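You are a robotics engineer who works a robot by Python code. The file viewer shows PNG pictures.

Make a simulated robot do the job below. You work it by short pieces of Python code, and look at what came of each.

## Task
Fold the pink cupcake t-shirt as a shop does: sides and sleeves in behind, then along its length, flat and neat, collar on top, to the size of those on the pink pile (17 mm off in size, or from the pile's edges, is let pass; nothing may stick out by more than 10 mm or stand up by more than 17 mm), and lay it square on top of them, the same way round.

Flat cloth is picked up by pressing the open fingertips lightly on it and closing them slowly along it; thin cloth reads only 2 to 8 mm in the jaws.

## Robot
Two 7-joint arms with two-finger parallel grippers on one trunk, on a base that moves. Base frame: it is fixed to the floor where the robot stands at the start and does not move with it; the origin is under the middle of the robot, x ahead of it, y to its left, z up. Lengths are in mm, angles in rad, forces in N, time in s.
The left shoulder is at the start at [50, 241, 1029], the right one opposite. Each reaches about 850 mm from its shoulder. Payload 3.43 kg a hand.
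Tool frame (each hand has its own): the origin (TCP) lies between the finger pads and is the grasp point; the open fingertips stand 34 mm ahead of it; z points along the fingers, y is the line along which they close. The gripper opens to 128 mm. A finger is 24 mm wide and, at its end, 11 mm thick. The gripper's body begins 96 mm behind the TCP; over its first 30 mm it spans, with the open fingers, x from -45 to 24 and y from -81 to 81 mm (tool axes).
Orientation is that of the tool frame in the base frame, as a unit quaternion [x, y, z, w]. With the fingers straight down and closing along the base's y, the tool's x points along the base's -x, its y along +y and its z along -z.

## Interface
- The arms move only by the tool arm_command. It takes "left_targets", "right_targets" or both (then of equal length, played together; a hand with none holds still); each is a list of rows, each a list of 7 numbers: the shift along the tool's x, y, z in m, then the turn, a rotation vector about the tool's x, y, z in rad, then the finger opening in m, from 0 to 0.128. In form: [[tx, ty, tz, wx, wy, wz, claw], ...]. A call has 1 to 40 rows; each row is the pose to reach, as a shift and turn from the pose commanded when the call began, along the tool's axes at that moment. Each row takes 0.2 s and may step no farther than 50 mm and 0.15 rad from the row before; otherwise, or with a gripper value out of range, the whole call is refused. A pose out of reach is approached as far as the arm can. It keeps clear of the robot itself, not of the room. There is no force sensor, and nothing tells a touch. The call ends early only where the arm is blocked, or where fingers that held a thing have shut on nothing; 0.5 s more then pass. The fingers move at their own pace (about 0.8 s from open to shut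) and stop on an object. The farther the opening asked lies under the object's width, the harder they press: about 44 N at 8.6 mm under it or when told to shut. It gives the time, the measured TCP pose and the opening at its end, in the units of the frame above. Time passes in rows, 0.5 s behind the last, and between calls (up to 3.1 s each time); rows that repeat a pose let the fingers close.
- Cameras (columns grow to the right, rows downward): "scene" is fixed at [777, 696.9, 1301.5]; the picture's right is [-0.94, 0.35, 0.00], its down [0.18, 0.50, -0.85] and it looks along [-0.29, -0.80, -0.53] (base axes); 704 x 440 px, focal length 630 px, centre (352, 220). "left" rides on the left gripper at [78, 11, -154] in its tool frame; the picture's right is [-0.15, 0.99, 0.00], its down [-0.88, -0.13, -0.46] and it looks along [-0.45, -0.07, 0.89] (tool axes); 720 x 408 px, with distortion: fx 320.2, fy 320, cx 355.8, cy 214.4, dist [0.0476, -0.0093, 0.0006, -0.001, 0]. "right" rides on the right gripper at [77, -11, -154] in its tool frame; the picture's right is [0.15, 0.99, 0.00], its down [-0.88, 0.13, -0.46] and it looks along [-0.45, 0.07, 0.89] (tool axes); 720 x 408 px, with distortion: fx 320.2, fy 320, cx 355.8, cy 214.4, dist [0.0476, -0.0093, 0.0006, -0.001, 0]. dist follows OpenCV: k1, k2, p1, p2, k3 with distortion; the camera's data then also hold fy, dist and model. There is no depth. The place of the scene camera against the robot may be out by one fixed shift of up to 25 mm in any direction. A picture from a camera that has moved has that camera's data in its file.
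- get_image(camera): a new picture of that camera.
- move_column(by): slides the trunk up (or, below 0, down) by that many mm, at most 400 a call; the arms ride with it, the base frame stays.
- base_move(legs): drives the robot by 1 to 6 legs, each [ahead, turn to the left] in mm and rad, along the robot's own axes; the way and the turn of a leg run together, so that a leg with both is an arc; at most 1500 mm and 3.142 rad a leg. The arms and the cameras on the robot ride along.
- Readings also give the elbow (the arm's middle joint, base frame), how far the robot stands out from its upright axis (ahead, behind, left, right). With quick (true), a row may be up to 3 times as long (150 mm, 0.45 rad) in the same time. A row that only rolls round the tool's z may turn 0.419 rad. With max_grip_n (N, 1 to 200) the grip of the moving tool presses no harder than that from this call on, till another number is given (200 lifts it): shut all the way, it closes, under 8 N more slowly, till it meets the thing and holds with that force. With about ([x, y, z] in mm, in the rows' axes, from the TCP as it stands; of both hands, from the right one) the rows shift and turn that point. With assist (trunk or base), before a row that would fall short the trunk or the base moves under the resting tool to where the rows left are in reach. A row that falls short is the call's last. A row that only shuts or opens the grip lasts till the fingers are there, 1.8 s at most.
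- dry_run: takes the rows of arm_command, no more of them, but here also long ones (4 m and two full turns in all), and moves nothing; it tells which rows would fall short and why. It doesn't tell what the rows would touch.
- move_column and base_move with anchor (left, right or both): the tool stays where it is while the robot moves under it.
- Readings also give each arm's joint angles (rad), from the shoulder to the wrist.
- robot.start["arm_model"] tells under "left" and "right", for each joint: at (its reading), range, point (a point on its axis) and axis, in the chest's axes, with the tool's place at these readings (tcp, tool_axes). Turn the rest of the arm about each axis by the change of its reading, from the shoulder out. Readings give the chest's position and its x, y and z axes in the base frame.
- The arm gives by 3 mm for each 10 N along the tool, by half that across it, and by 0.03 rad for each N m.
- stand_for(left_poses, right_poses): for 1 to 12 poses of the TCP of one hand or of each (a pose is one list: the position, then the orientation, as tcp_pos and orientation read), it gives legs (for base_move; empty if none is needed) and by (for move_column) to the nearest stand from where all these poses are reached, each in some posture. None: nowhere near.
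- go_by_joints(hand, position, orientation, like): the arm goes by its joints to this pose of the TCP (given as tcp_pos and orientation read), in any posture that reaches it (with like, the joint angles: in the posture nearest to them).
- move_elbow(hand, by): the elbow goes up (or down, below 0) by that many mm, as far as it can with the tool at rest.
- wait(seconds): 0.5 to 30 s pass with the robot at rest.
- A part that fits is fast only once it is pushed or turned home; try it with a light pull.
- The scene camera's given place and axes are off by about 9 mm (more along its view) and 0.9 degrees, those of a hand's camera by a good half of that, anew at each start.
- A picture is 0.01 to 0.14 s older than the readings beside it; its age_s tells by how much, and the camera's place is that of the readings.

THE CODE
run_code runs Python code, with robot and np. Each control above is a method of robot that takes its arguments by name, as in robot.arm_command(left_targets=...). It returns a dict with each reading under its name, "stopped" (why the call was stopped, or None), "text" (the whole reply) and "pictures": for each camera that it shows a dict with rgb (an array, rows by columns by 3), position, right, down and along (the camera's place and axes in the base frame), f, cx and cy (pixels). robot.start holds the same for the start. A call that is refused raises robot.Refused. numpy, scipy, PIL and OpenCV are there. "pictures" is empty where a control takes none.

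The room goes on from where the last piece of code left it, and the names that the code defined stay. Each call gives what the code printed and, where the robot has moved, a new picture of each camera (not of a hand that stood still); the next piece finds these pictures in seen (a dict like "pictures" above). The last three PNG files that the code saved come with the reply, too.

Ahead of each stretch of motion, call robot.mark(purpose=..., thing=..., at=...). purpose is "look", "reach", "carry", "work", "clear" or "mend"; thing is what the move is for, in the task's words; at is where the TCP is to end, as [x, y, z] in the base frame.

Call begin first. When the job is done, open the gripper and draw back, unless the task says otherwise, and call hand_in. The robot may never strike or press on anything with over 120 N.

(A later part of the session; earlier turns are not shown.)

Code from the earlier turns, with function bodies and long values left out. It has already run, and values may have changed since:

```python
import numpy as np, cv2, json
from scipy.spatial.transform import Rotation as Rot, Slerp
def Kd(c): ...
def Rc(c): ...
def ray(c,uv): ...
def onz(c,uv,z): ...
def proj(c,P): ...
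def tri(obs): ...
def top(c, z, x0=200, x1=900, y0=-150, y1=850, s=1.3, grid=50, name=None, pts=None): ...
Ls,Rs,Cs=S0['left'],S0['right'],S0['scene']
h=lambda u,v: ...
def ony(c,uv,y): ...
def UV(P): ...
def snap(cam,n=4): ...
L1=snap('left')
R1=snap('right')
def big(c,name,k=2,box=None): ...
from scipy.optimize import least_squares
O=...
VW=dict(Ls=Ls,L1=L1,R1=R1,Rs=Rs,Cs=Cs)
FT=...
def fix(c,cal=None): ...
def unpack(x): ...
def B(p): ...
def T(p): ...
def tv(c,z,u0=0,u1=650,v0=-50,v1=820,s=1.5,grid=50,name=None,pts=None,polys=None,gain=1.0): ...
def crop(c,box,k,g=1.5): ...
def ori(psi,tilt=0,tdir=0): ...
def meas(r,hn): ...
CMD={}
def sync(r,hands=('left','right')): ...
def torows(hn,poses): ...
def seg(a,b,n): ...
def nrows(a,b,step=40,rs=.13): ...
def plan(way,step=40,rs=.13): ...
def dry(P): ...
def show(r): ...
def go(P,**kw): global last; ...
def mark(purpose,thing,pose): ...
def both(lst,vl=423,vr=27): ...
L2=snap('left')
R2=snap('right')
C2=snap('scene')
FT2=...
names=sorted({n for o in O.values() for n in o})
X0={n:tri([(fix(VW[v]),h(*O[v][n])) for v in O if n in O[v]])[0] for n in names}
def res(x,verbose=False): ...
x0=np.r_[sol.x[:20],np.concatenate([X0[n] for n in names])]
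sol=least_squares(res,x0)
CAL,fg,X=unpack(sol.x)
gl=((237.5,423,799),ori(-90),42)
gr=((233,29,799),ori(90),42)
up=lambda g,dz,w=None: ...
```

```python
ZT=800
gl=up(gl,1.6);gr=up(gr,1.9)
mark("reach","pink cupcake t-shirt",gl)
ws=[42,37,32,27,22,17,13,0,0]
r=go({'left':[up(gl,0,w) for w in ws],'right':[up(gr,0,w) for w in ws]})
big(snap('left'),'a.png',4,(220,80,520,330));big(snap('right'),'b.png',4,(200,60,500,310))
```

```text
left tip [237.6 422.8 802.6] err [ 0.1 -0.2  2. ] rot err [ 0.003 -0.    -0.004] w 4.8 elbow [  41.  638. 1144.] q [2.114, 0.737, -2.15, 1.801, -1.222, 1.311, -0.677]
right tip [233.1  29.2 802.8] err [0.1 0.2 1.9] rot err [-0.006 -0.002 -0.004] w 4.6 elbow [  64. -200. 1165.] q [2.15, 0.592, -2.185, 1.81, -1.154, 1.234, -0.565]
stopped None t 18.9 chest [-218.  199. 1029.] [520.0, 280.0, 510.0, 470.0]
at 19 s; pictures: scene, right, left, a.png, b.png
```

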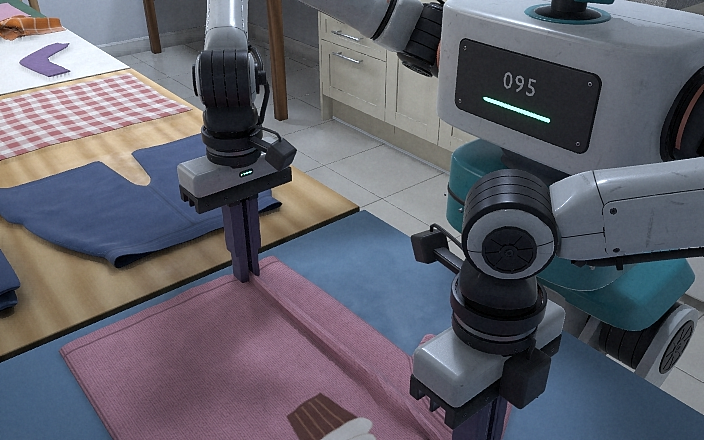

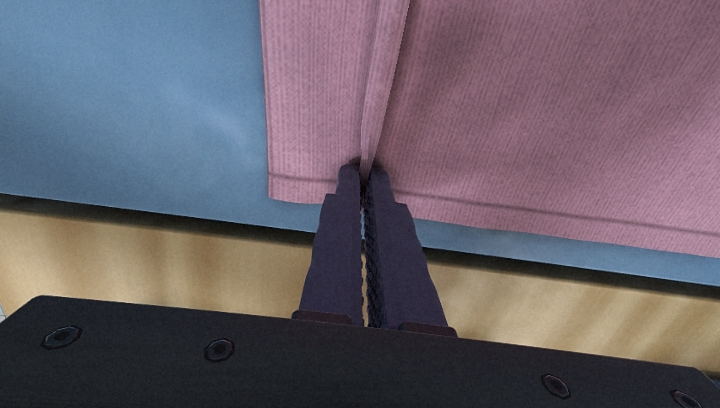

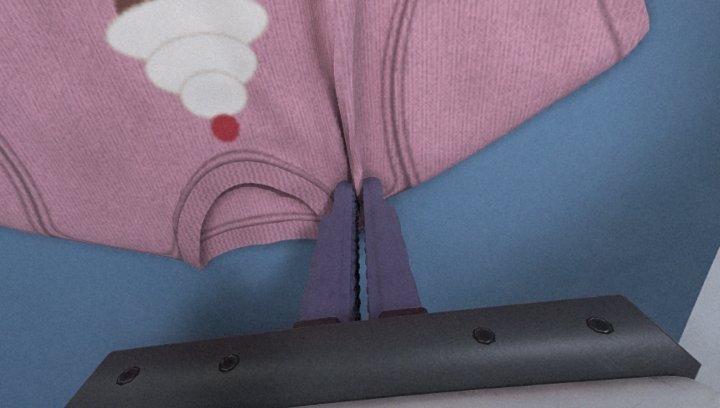

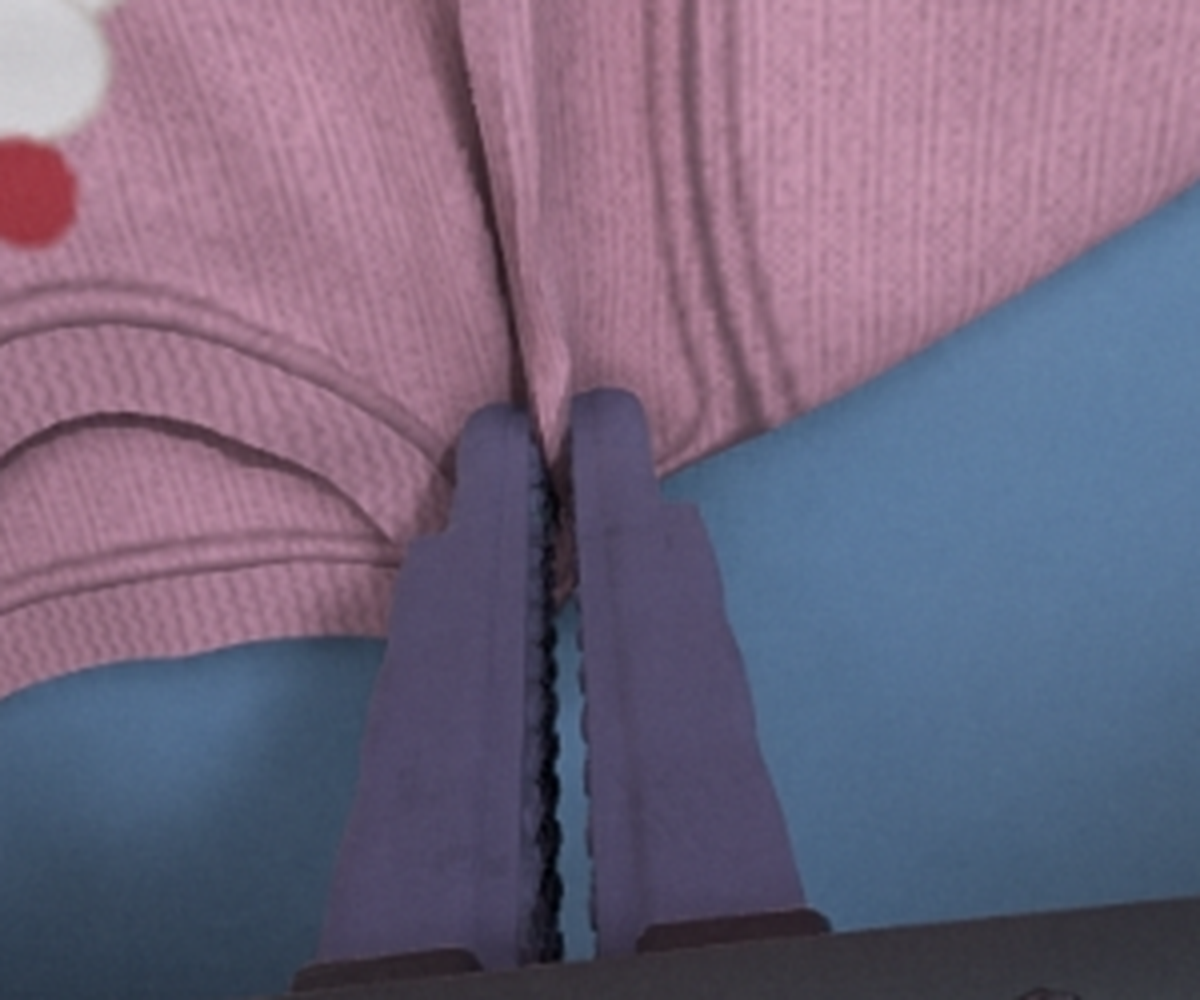

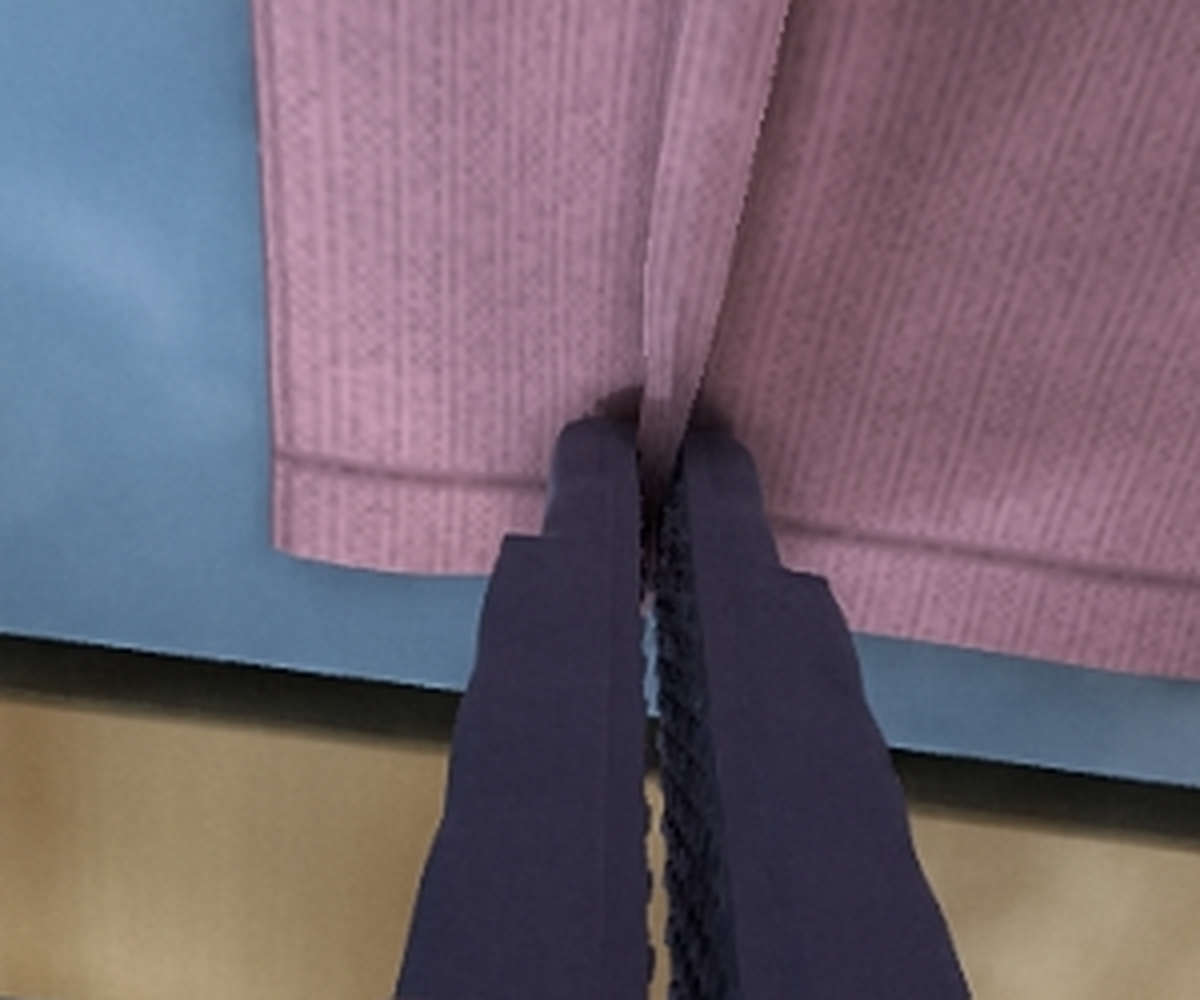

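```python
def both(lst,vl=425,vr=27):
    return {'left':[((u,vl,ZT+z),ori(-90,t),w) for u,z,t,w in lst],'right':[((u,vr,ZT+z),ori(90,t),w) for u,z,t,w in lst]}
W=both([(235,60,0,0),(215,170,4,0),(150,270,12,0)])
mark("work","pink cupcake t-shirt",W['left'][-1])
r=go(plan(W,step=[20,28,30]))
big(snap('scene'),'c.png')
```

```text
left tip [ 150.4  424.7 1070.5] err [ 0.4 -0.3  0.5] rot err [0.002 0.005 0.003] w 4.6 elbow [ -61.  656. 1225.] q [2.66, 0.826, -1.869, 1.827, -0.913, 1.785, -0.59]
right tip [ 150.2   26.7 1070.4] err [ 0.2 -0.3  0.4] rot err [ 0.002  0.002 -0.002] w 4.4 elbow [ -52. -224. 1253.] q [2.695, 0.691, -1.906, 1.815, -0.843, 1.691, -0.513]
stopped None t 22.0 chest [-218.  199. 1030.] [410.0, 280.0, 520.0, 490.0]
at 24 s; pictures: scene, right, left, c.png
```

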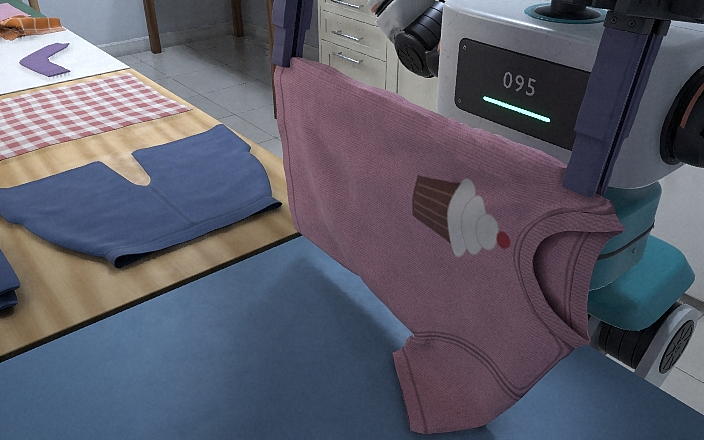

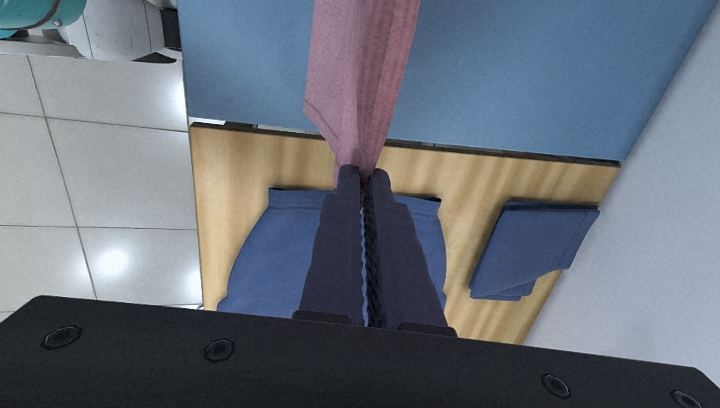

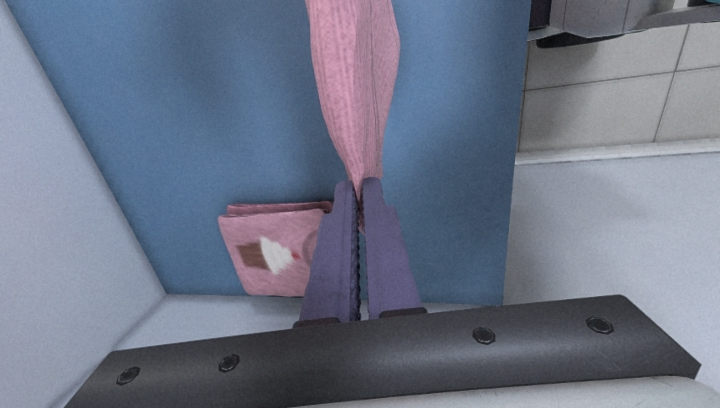

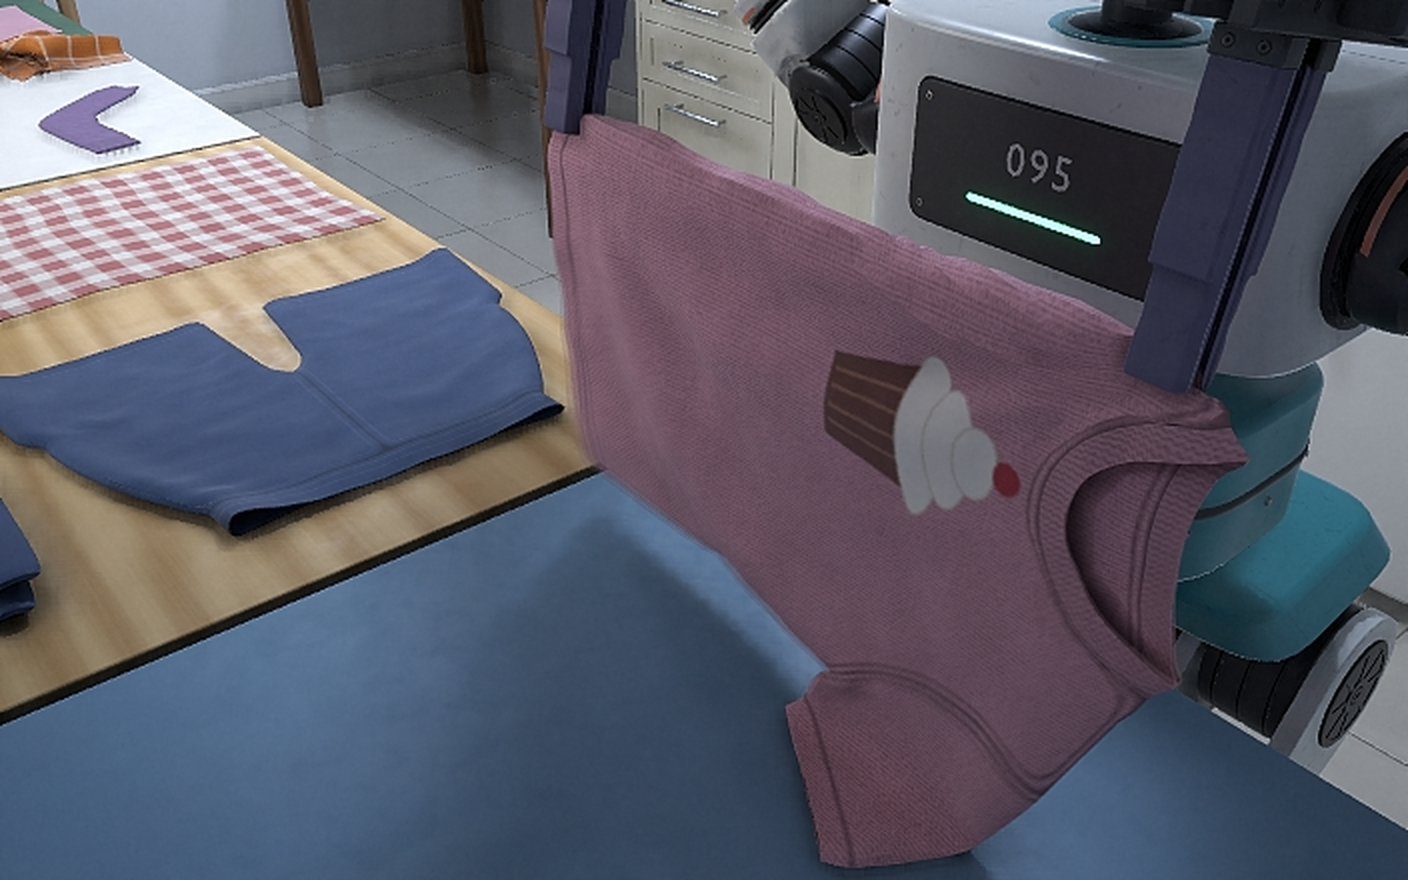

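```python
W=both([(95,340,22,0),(35,362,30,0)])
P=plan(W,step=[28,20]);d=dry(P)
if 'every row' in d['text']:
    mark("work","pink cupcake t-shirt",W['left'][-1]);r=go(P)
```

```text
every row is in reach
left tip [  35.3  424.5 1161.5] err [ 0.3 -0.5 -0.5] rot err [ 0.004 -0.001 -0.001] w 4.6 elbow [-114.  673. 1227.] q [2.848, 0.906, -1.44, 1.96, -0.805, 2.007, -0.314]
right tip [  35.3   27.3 1161.6] err [ 0.3  0.3 -0.4] rot err [0.003 0.004 0.003] w 4.4 elbow [-101. -241. 1258.] q [2.861, 0.761, -1.45, 1.932, -0.775, 1.927, -0.208]
stopped None t 26.2 chest [-218.  199. 1029.] [280.0, 280.0, 540.0, 500.0]
at 26 s; pictures: scene, right, left
```

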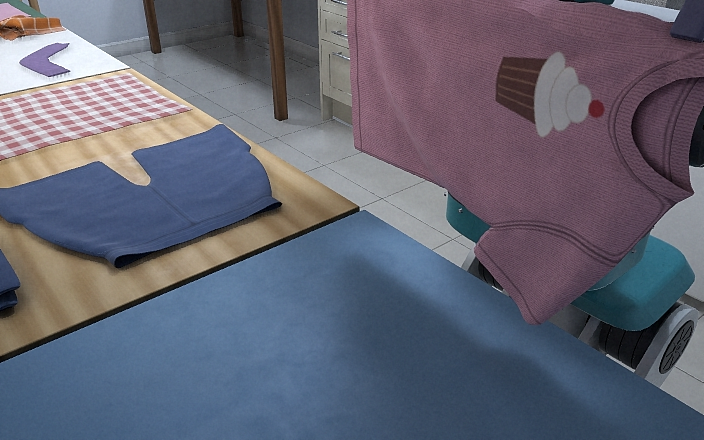

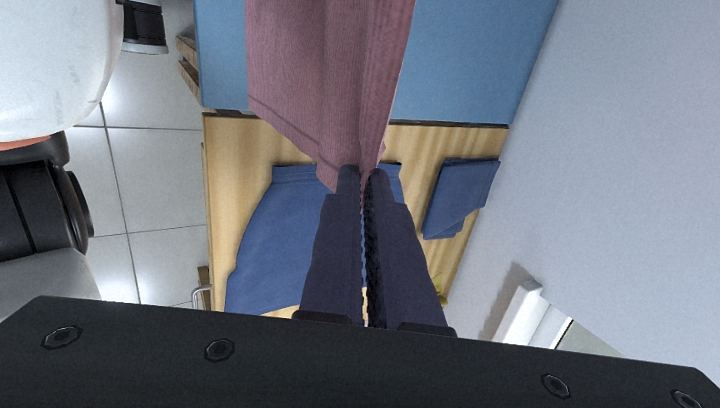

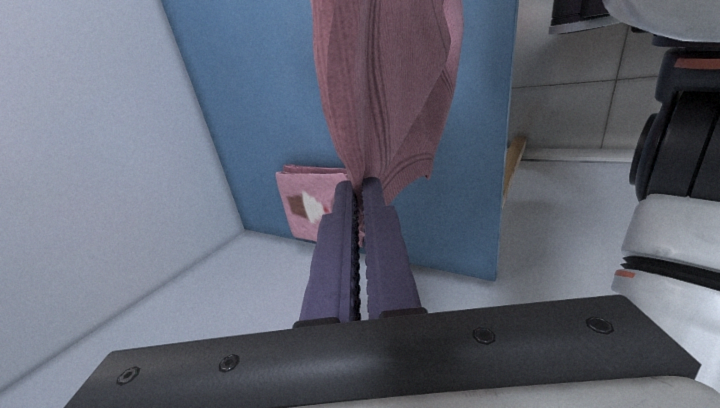

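```python
W=both([(55,332,27,0),(140,255,17,0),(235,165,7,0)],vl=437,vr=39)
W['left'][0]=((55,431,ZT+332),ori(-90,27),0);W['right'][0]=((55,33,ZT+332),ori(90,27),0)
P=plan(W,step=[16,26,26]);d=dry(P)
if 'every row' in d['text']:
    mark("work","pink cupcake t-shirt",W['left'][-1]);r=go(P)
    big(snap('scene',2),'c.png')
```

```text
every row is in reach
left tip [234.6 437.4 966.3] err [-0.4  0.4  1.3] rot err [ 0.001  0.    -0.002] w 4.6 elbow [  10.  656. 1162.] q [2.224, 0.827, -1.766, 1.74, -1.189, 1.709, -0.675]
right tip [234.3  39.  965.5] err [-0.7 -0.   0.5] rot err [ 0.004 -0.002  0.003] w 4.4 elbow [  41. -212. 1186.] q [2.239, 0.648, -1.784, 1.721, -1.127, 1.63, -0.525]
stopped None t 32.3 chest [-218.  199. 1029.] [500.0, 280.0, 520.0, 480.0]
at 34 s; pictures: scene, right, left, c.png
```

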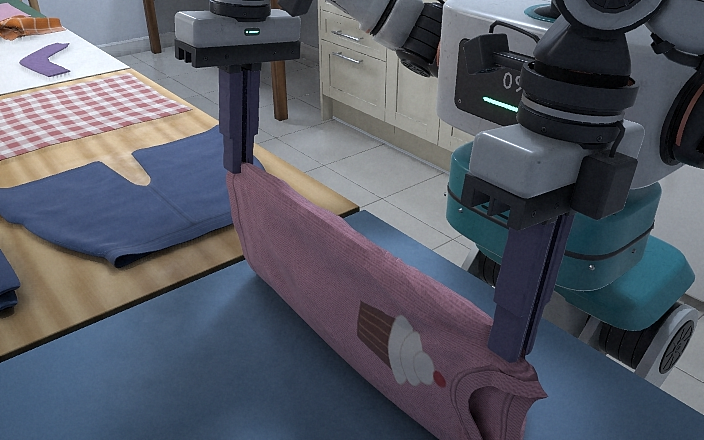

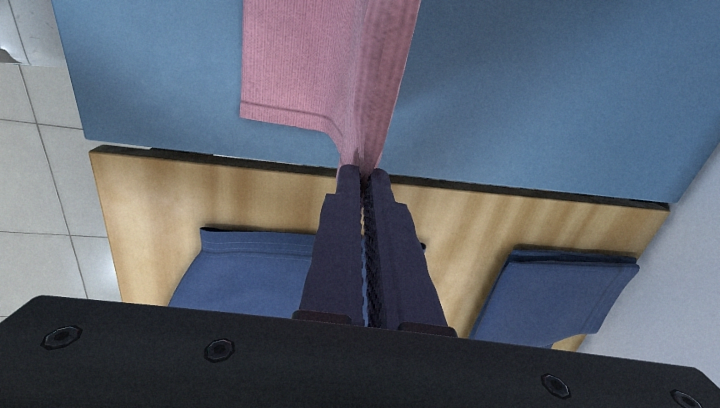

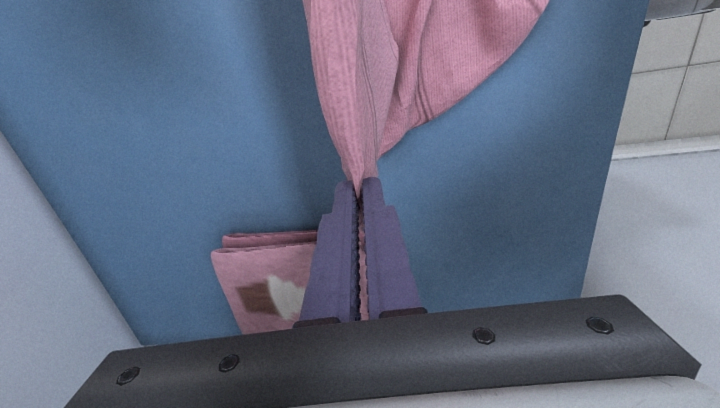

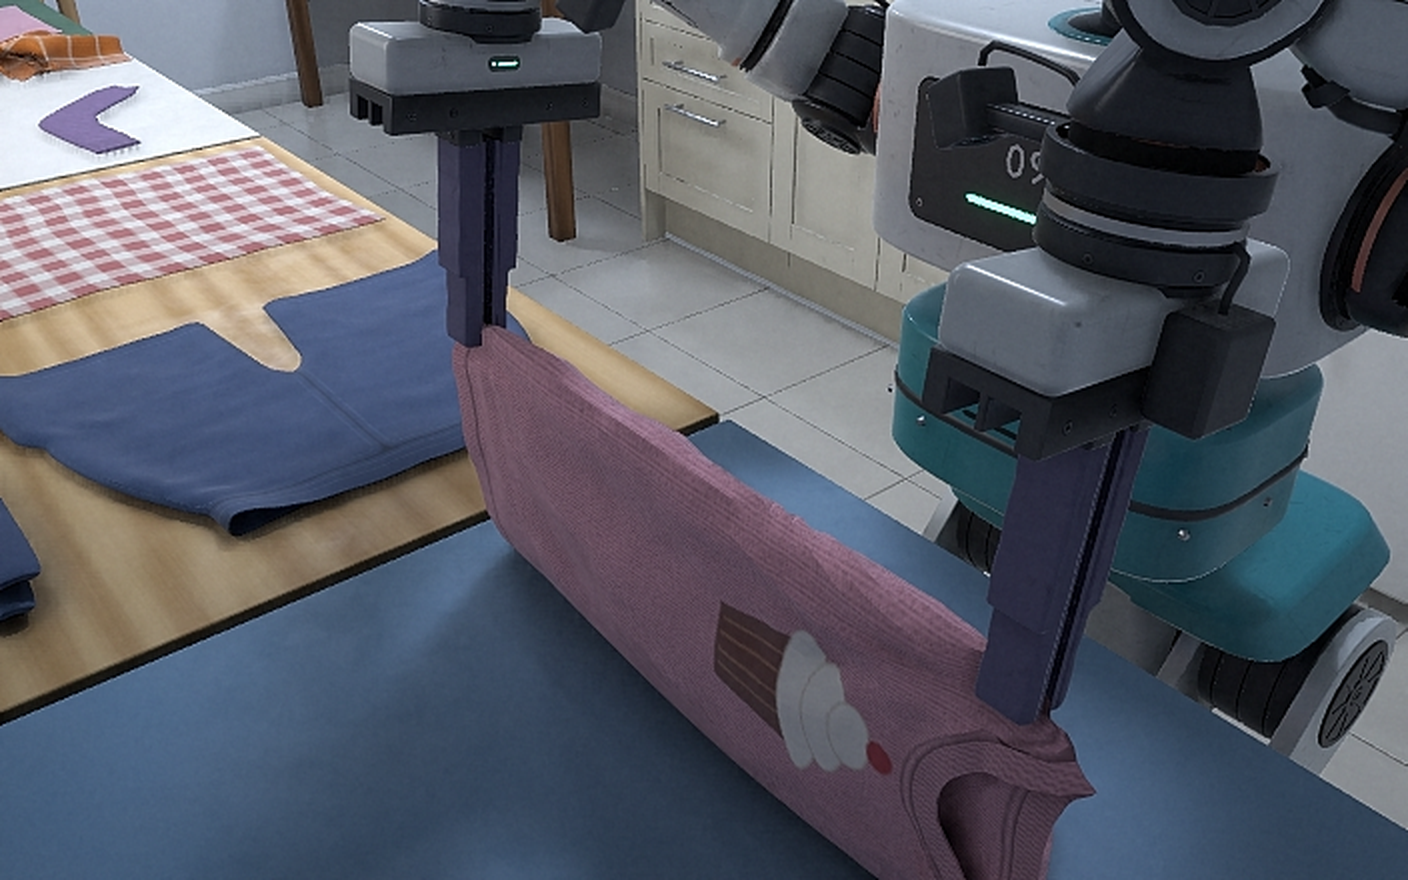

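```python
W=both([(318,82,-3,0),(365,28,-9,0),(383,9,-11,0)],vl=437,vr=39)
P=plan(W,step=[24,18,10]);d=dry(P)
if 'every row' in d['text']:
    mark("work","pink cupcake t-shirt",W['left'][-1]);r=go(P)
    big(snap('scene',2),'c.png')
```

```text
every row is in reach
left tip [382.4 437.2 809.8] err [-0.6  0.2  0.8] rot err [ 0.003 -0.003 -0.004] w 4.4 elbow [ 137.  482. 1066.] q [1.712, 0.188, -1.883, 0.431, -1.216, 1.766, -1.354]
right tip [382.5  38.1 809.6] err [-0.5 -0.9  0.6] rot err [ 0.003 -0.001  0.001] w 4.4 elbow [ 143.  -35. 1063.] q [1.702, 0.045, -1.885, 0.363, -1.178, 1.768, -1.26]
stopped None t 37.5 chest [-218.  199. 1029.] [700.0, 280.0, 340.0, 300.0]
at 38 s; pictures: scene, right, left, c.png
```

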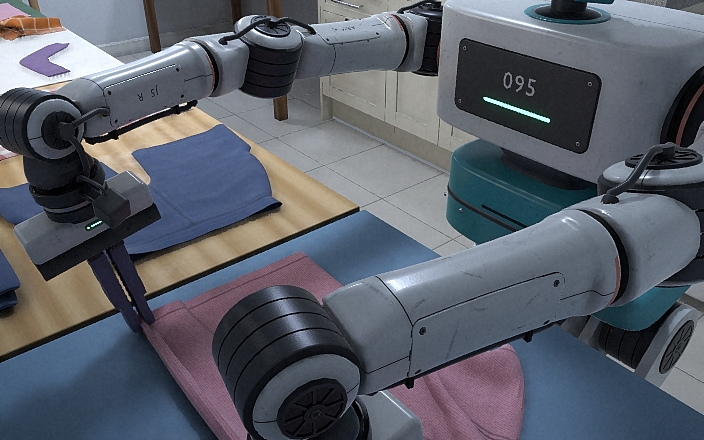

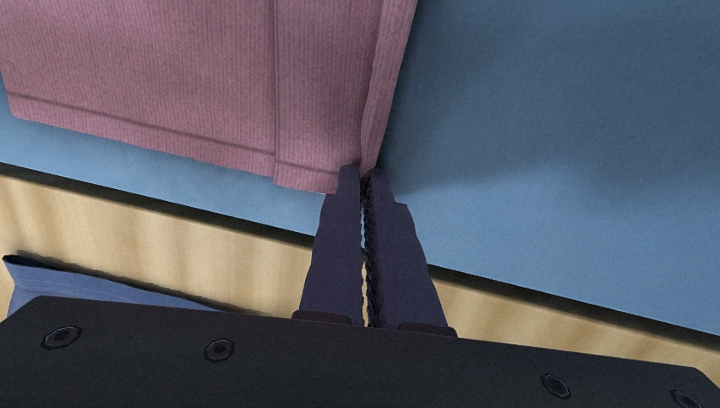

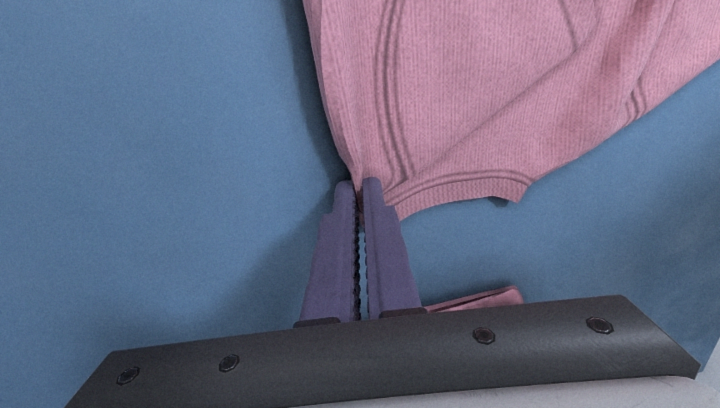

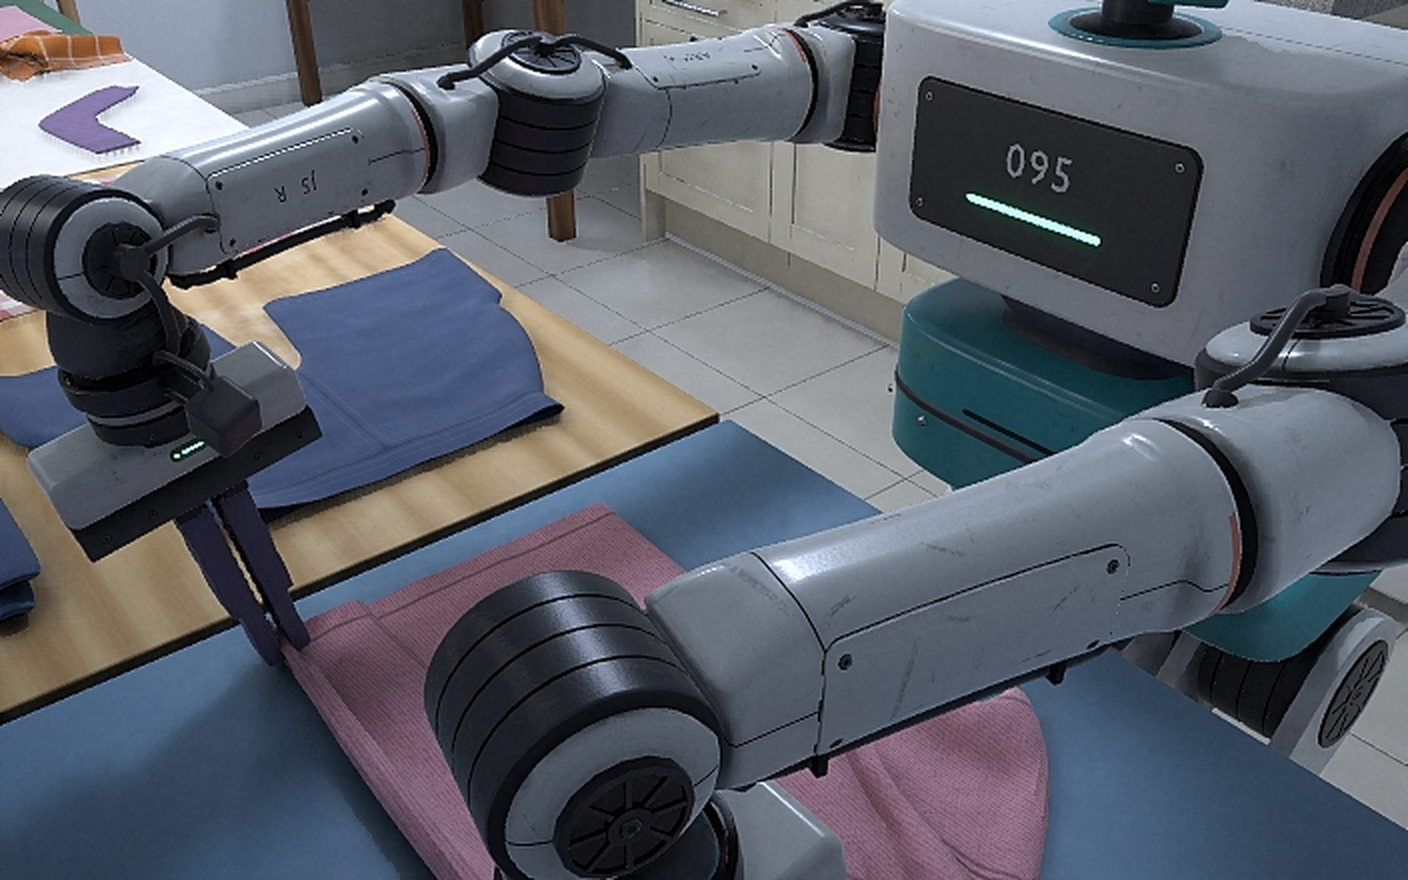

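```python
W=both([(394,11,-6,26),(398,45,-3,32)],vl=437,vr=39)
P={k:seg(CMD[k],W[k][0],3)+seg(W[k][0],W[k][1],2) for k in W}
mark("clear","pink cupcake t-shirt",W['left'][-1]);r=go(P)
W={'left':[((330,400,ZT+130),ori(-90),34),((190,330,ZT+190),ori(-90),34)],'right':[((330,50,ZT+110),ori(90),34),((190,80,ZT+150),ori(90),34)]}
mark("reach","pink cupcake t-shirt",W['left'][-1]);r=go(plan(W))
L3=snap('left');R3=snap('right');C3=snap('scene')
tv(L3,805,0,450,150,560,s=2.2,grid=20,name='a.png');tv(R3,805,0,450,-20,300,s=2.2,grid=20,name='b.png');tv(C3,805,0,450,-20,450,s=2.2,grid=20,name='c.png');
```

```text
left tip [397.3 437.4 845.8] err [-0.7  0.4  0.8] rot err [ 0.001 -0.002 -0.002] w 32.5 elbow [ 123.  522. 1097.] q [1.817, 0.319, -1.864, 0.703, -1.243, 1.662, -1.222]
right tip [398.   37.7 844.9] err [-0.  -1.3 -0.1] rot err [0.001 0.002 0.002] w 31.6 elbow [ 134.  -76. 1097.] q [1.81, 0.178, -1.869, 0.653, -1.203, 1.656, -1.119]
stopped None t 39.3 chest [-218.  199. 1029.] [690.0, 280.0, 390.0, 350.0]
left tip [189.4 330.  990.7] err [-0.6 -0.   0.7] rot err [ 0.003  0.002 -0.004] w 32.5 elbow [  44.  586. 1203.] q [2.264, 0.545, -1.731, 1.66, -0.963, 1.73, -0.464]
right tip [190.4  79.3 949.9] err [ 0.4 -0.7 -0.1] rot err [ 0.001 -0.002  0.002] w 34.7 elbow [  53. -188. 1193.] q [2.227, 0.557, -1.782, 1.751, -1.005, 1.623, -0.417]
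stopped None t 41.5 chest [-218.  199. 1030.] [470.0, 280.0, 450.0, 450.0]
at 41 s; pictures: scene, right, left, a.png, b.png, c.png
```

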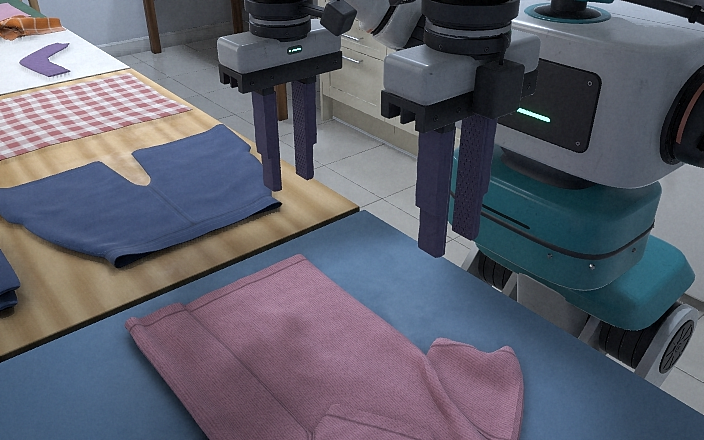

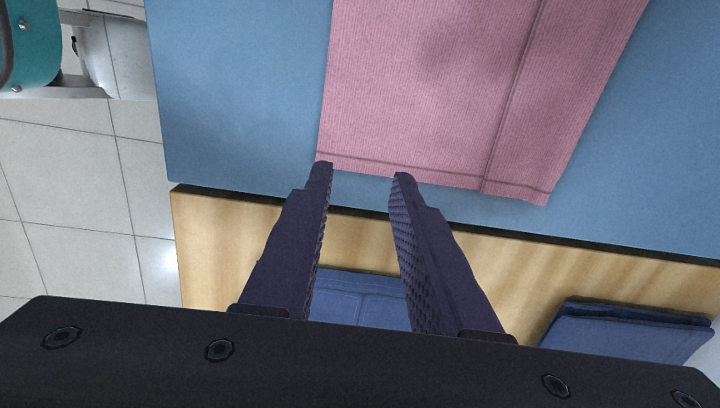

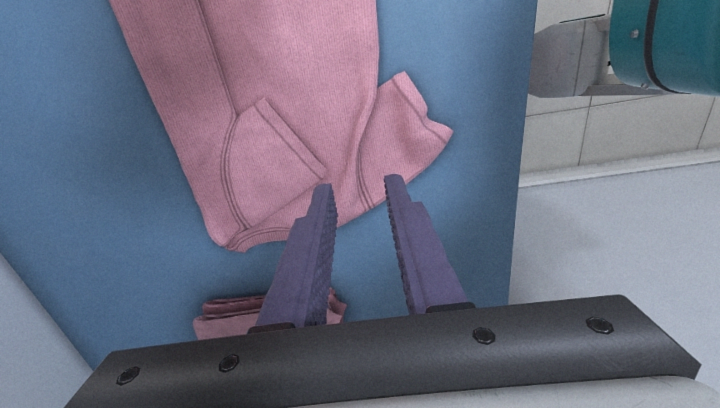

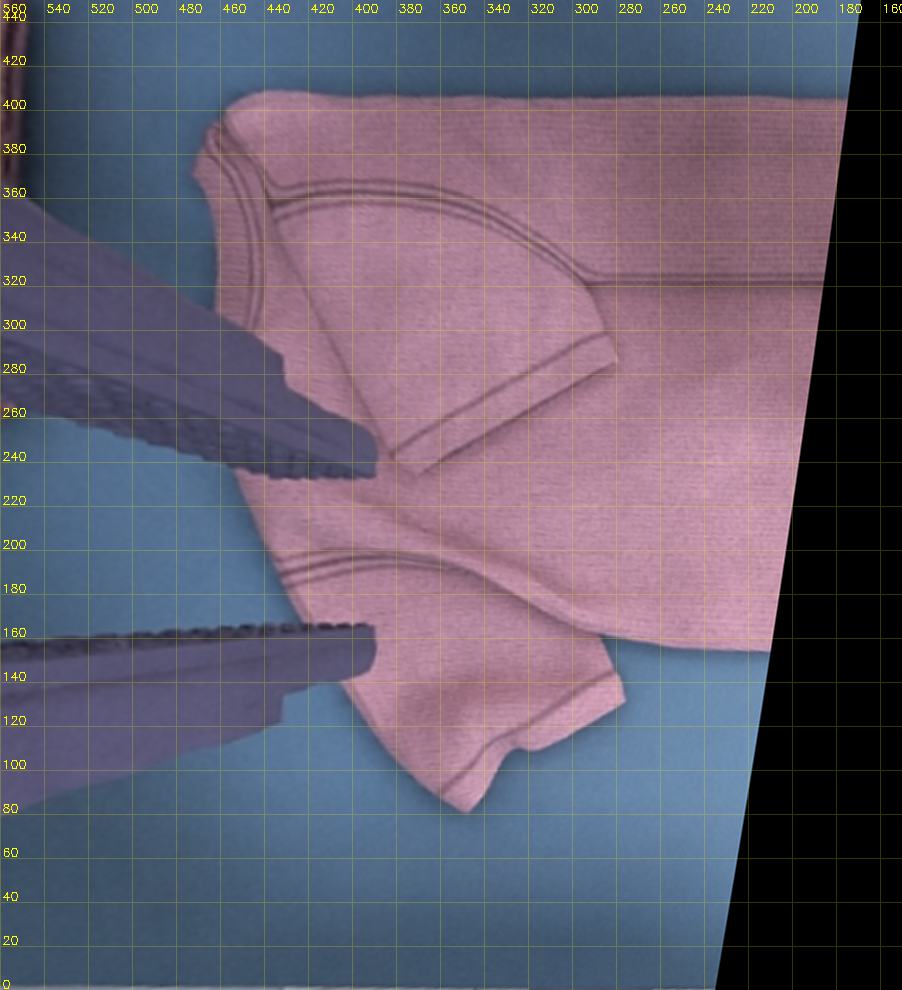

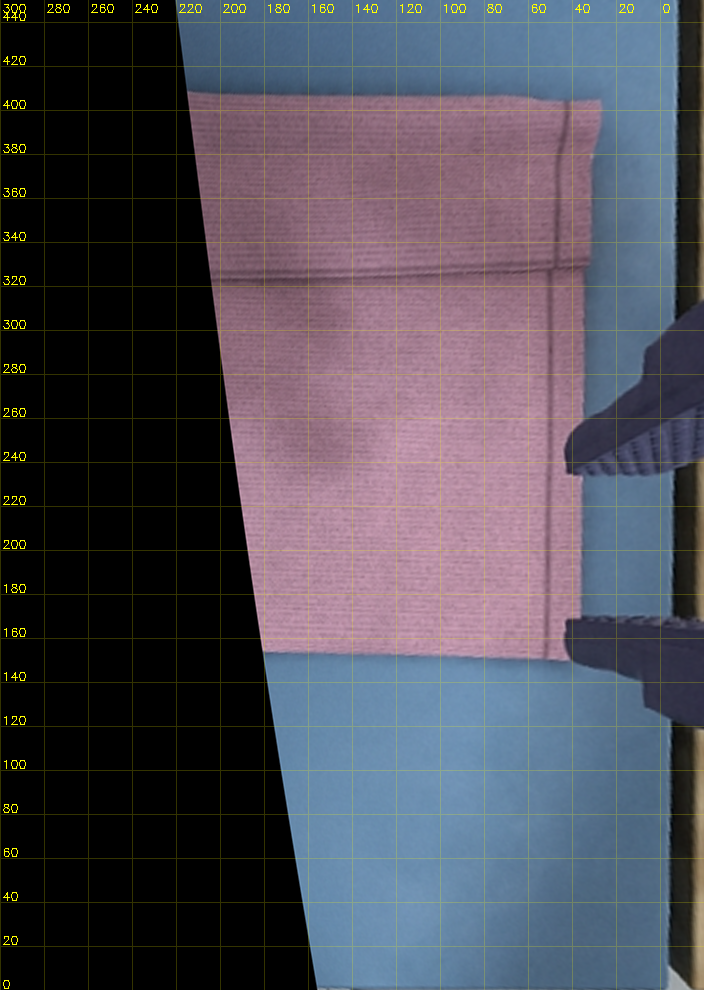

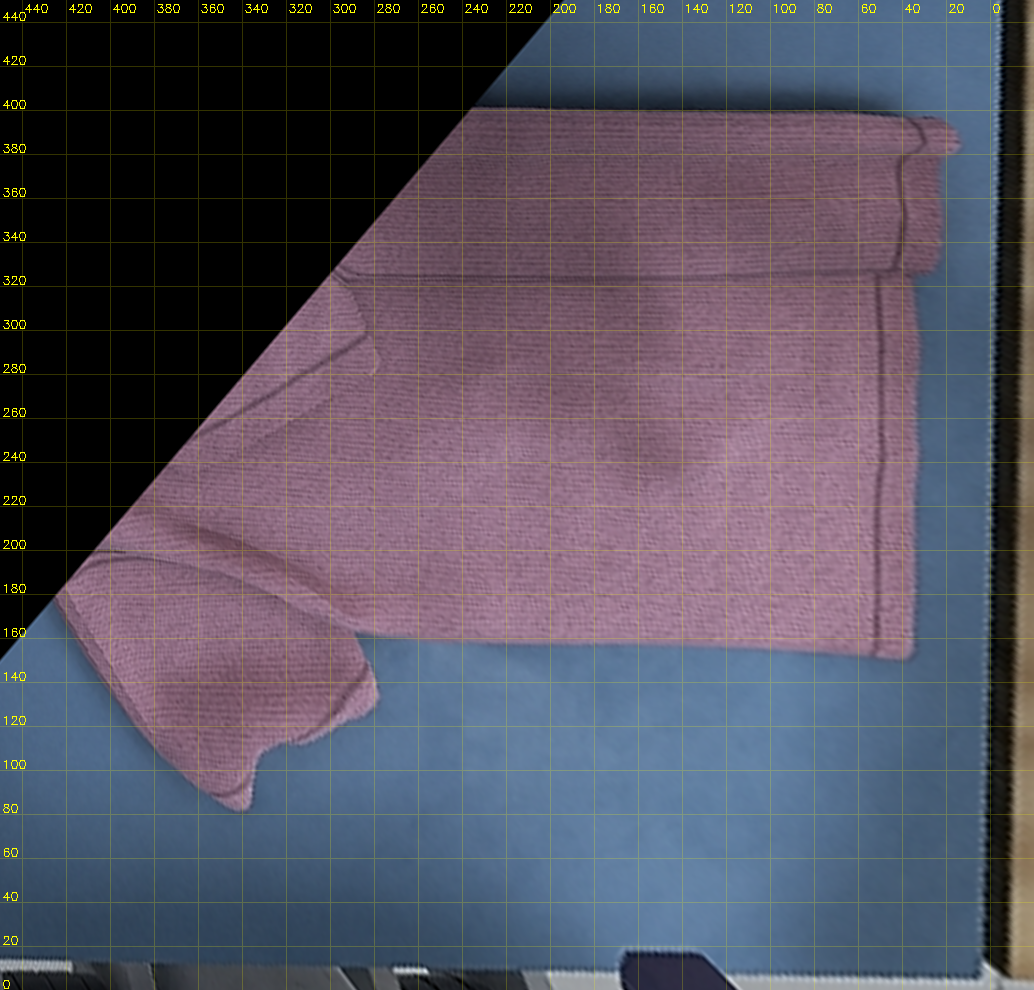

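```python
gl=((105,350,ZT+35),ori(-90),36);gr=((173,52,ZT+35),ori(90),34)
mark("reach","pink cupcake t-shirt",gl)
r=go(plan({'left':[gl],'right':[gr]}))
L4=snap('left');R4=snap('right');C4=snap('scene')
tv(L4,805,40,300,250,480,s=3.5,grid=20,name='a.png');tv(R4,805,100,420,0,160,s=3,grid=20,name='b.png');big(C4,'c.png',4,(380,270,600,440))
```

```text
left tip [103.9 350.1 835.8] err [-1.1  0.1  0.8] rot err [ 0.002  0.001 -0.002] w 35.5 elbow [  37.  639. 1150.] q [2.122, 0.75, -1.871, 2.253, -1.201, 1.4, -0.169]
right tip [172.7  51.3 834.9] err [-0.3 -0.7 -0.1] rot err [0.    0.    0.002] w 34.7 elbow [  56. -222. 1148.] q [2.091, 0.688, -1.923, 2.016, -1.213, 1.401, -0.34]
stopped None t 43.1 chest [-218.  199. 1030.] [460.0, 280.0, 500.0, 490.0]
at 43 s; pictures: scene, right, left, a.png, b.png, c.png
```

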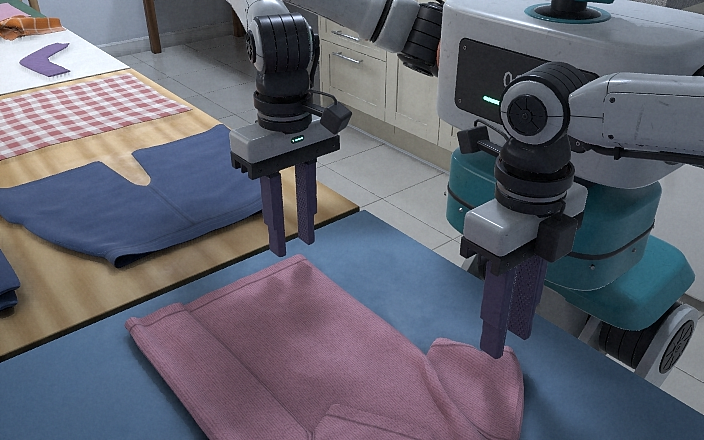

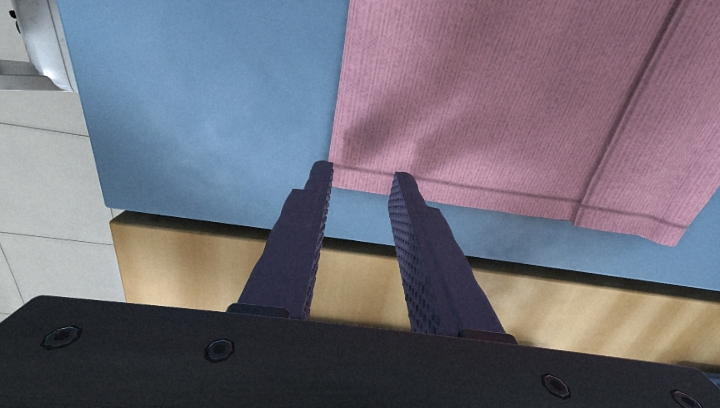

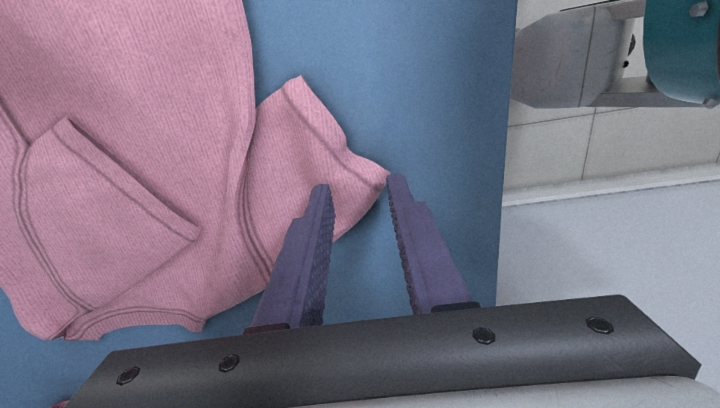

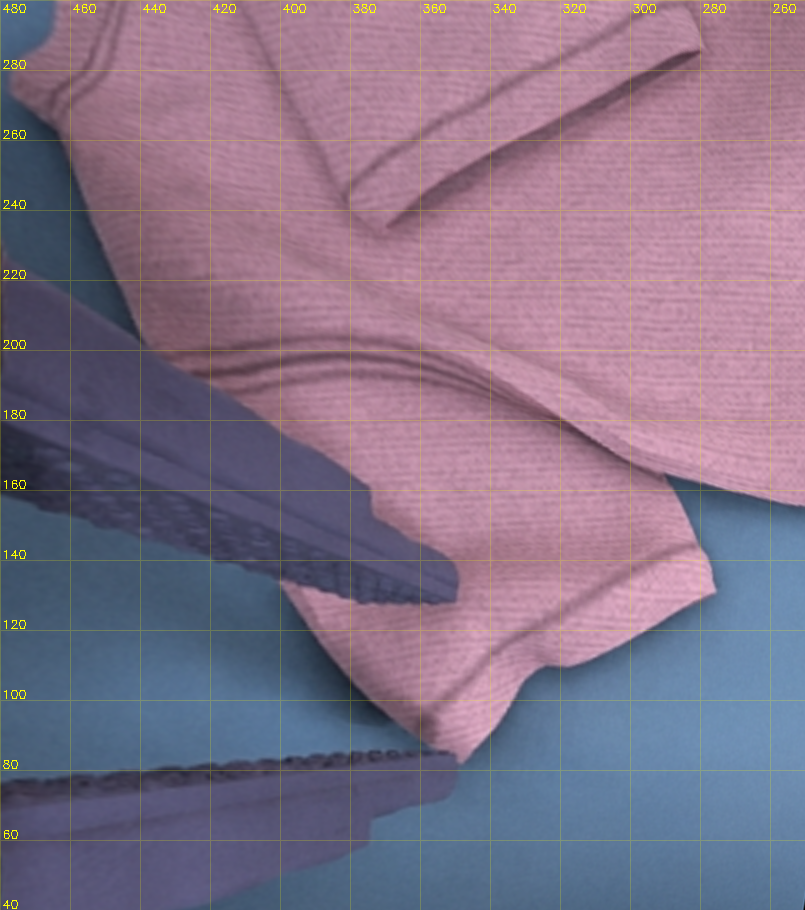

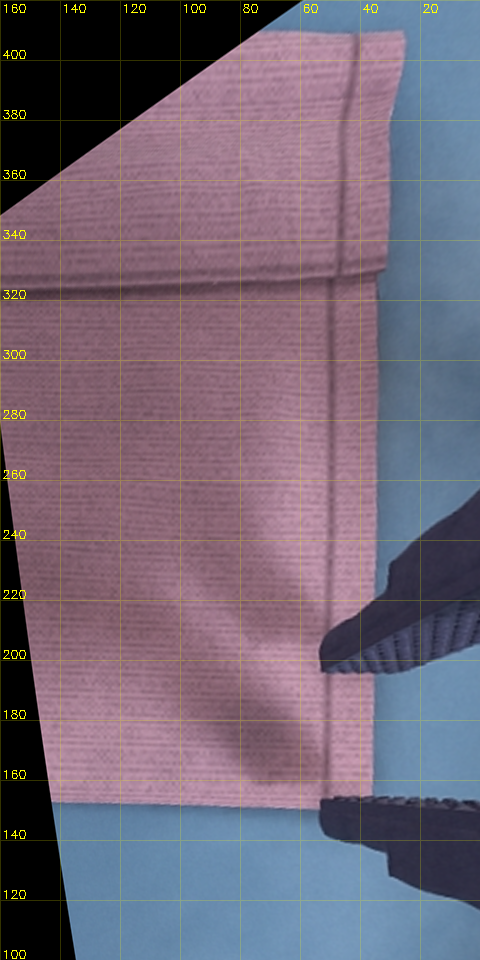

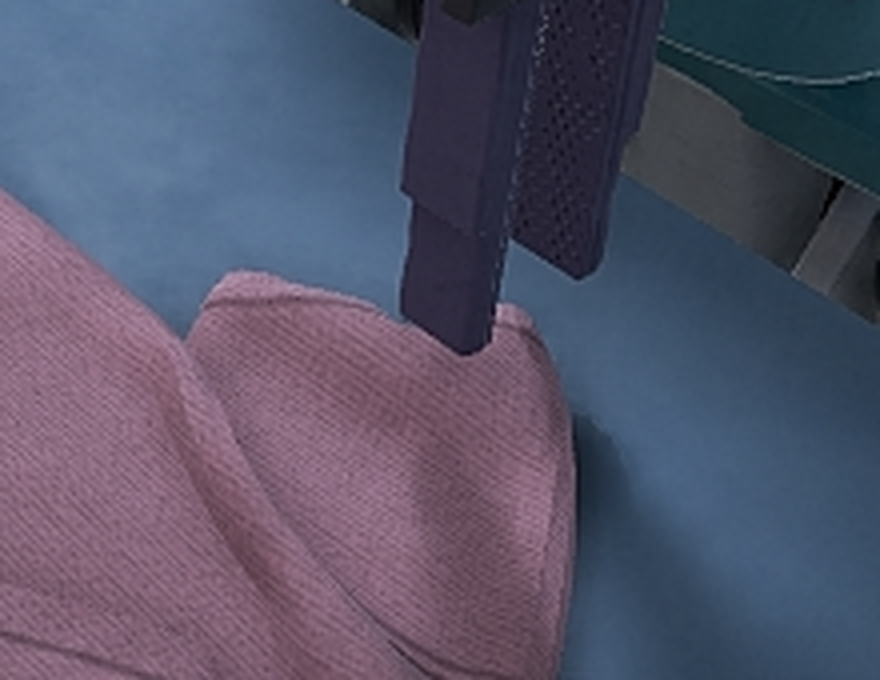

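```python
gl=((114,358,800.8),ori(-90),36);gr=((173.5,52,800.9),ori(90),34)
mark("reach","pink cupcake t-shirt",gl)
P=plan({'left':[up(gl,10),gl],'right':[up(gr,10),gr]},step=[15,5])
def pinch(g,d,ws,wend=4.6,keep=1.0):
    """close along the cloth; the finger on side d stays put (keep=1)"""
    d=np.array(d,float);return [(np.array(g[0],float)+d*keep*(g[2]-max(w,wend))/2,g[1],w) for w in ws]
P['left']+=[gl]+pinch(gl,(1,0,0),[32,28,24,20,16,12.5,0,0],keep=.15)
P['right']+=[gr]+pinch(gr,(1,0,0),[30,26,22.5,19,15.5,12.2,0,0])
r=go(P)
big(snap('left',2),'a.png',4,(200,40,500,290));big(snap('right',2),'b.png',4,(220,60,520,310))
```

```text
left tip [115.4 357.9 802.9] err [-0.9 -0.1  2.1] rot err [ 0.002  0.001 -0.002] w 3.2 elbow [  43.  643. 1132.] q [2.047, 0.764, -1.923, 2.244, -1.309, 1.358, -0.187]
right tip [187.5  51.3 802.7] err [-0.7 -0.7  1.8] rot err [-0.002 -0.001  0.003] w 4.6 elbow [  68. -218. 1132.] q [2.012, 0.668, -1.953, 1.977, -1.288, 1.354, -0.356]
stopped None t 45.9 chest [-218.  199. 1030.] [470.0, 280.0, 510.0, 490.0]
at 46 s; pictures: scene, right, left, a.png, b.png
```

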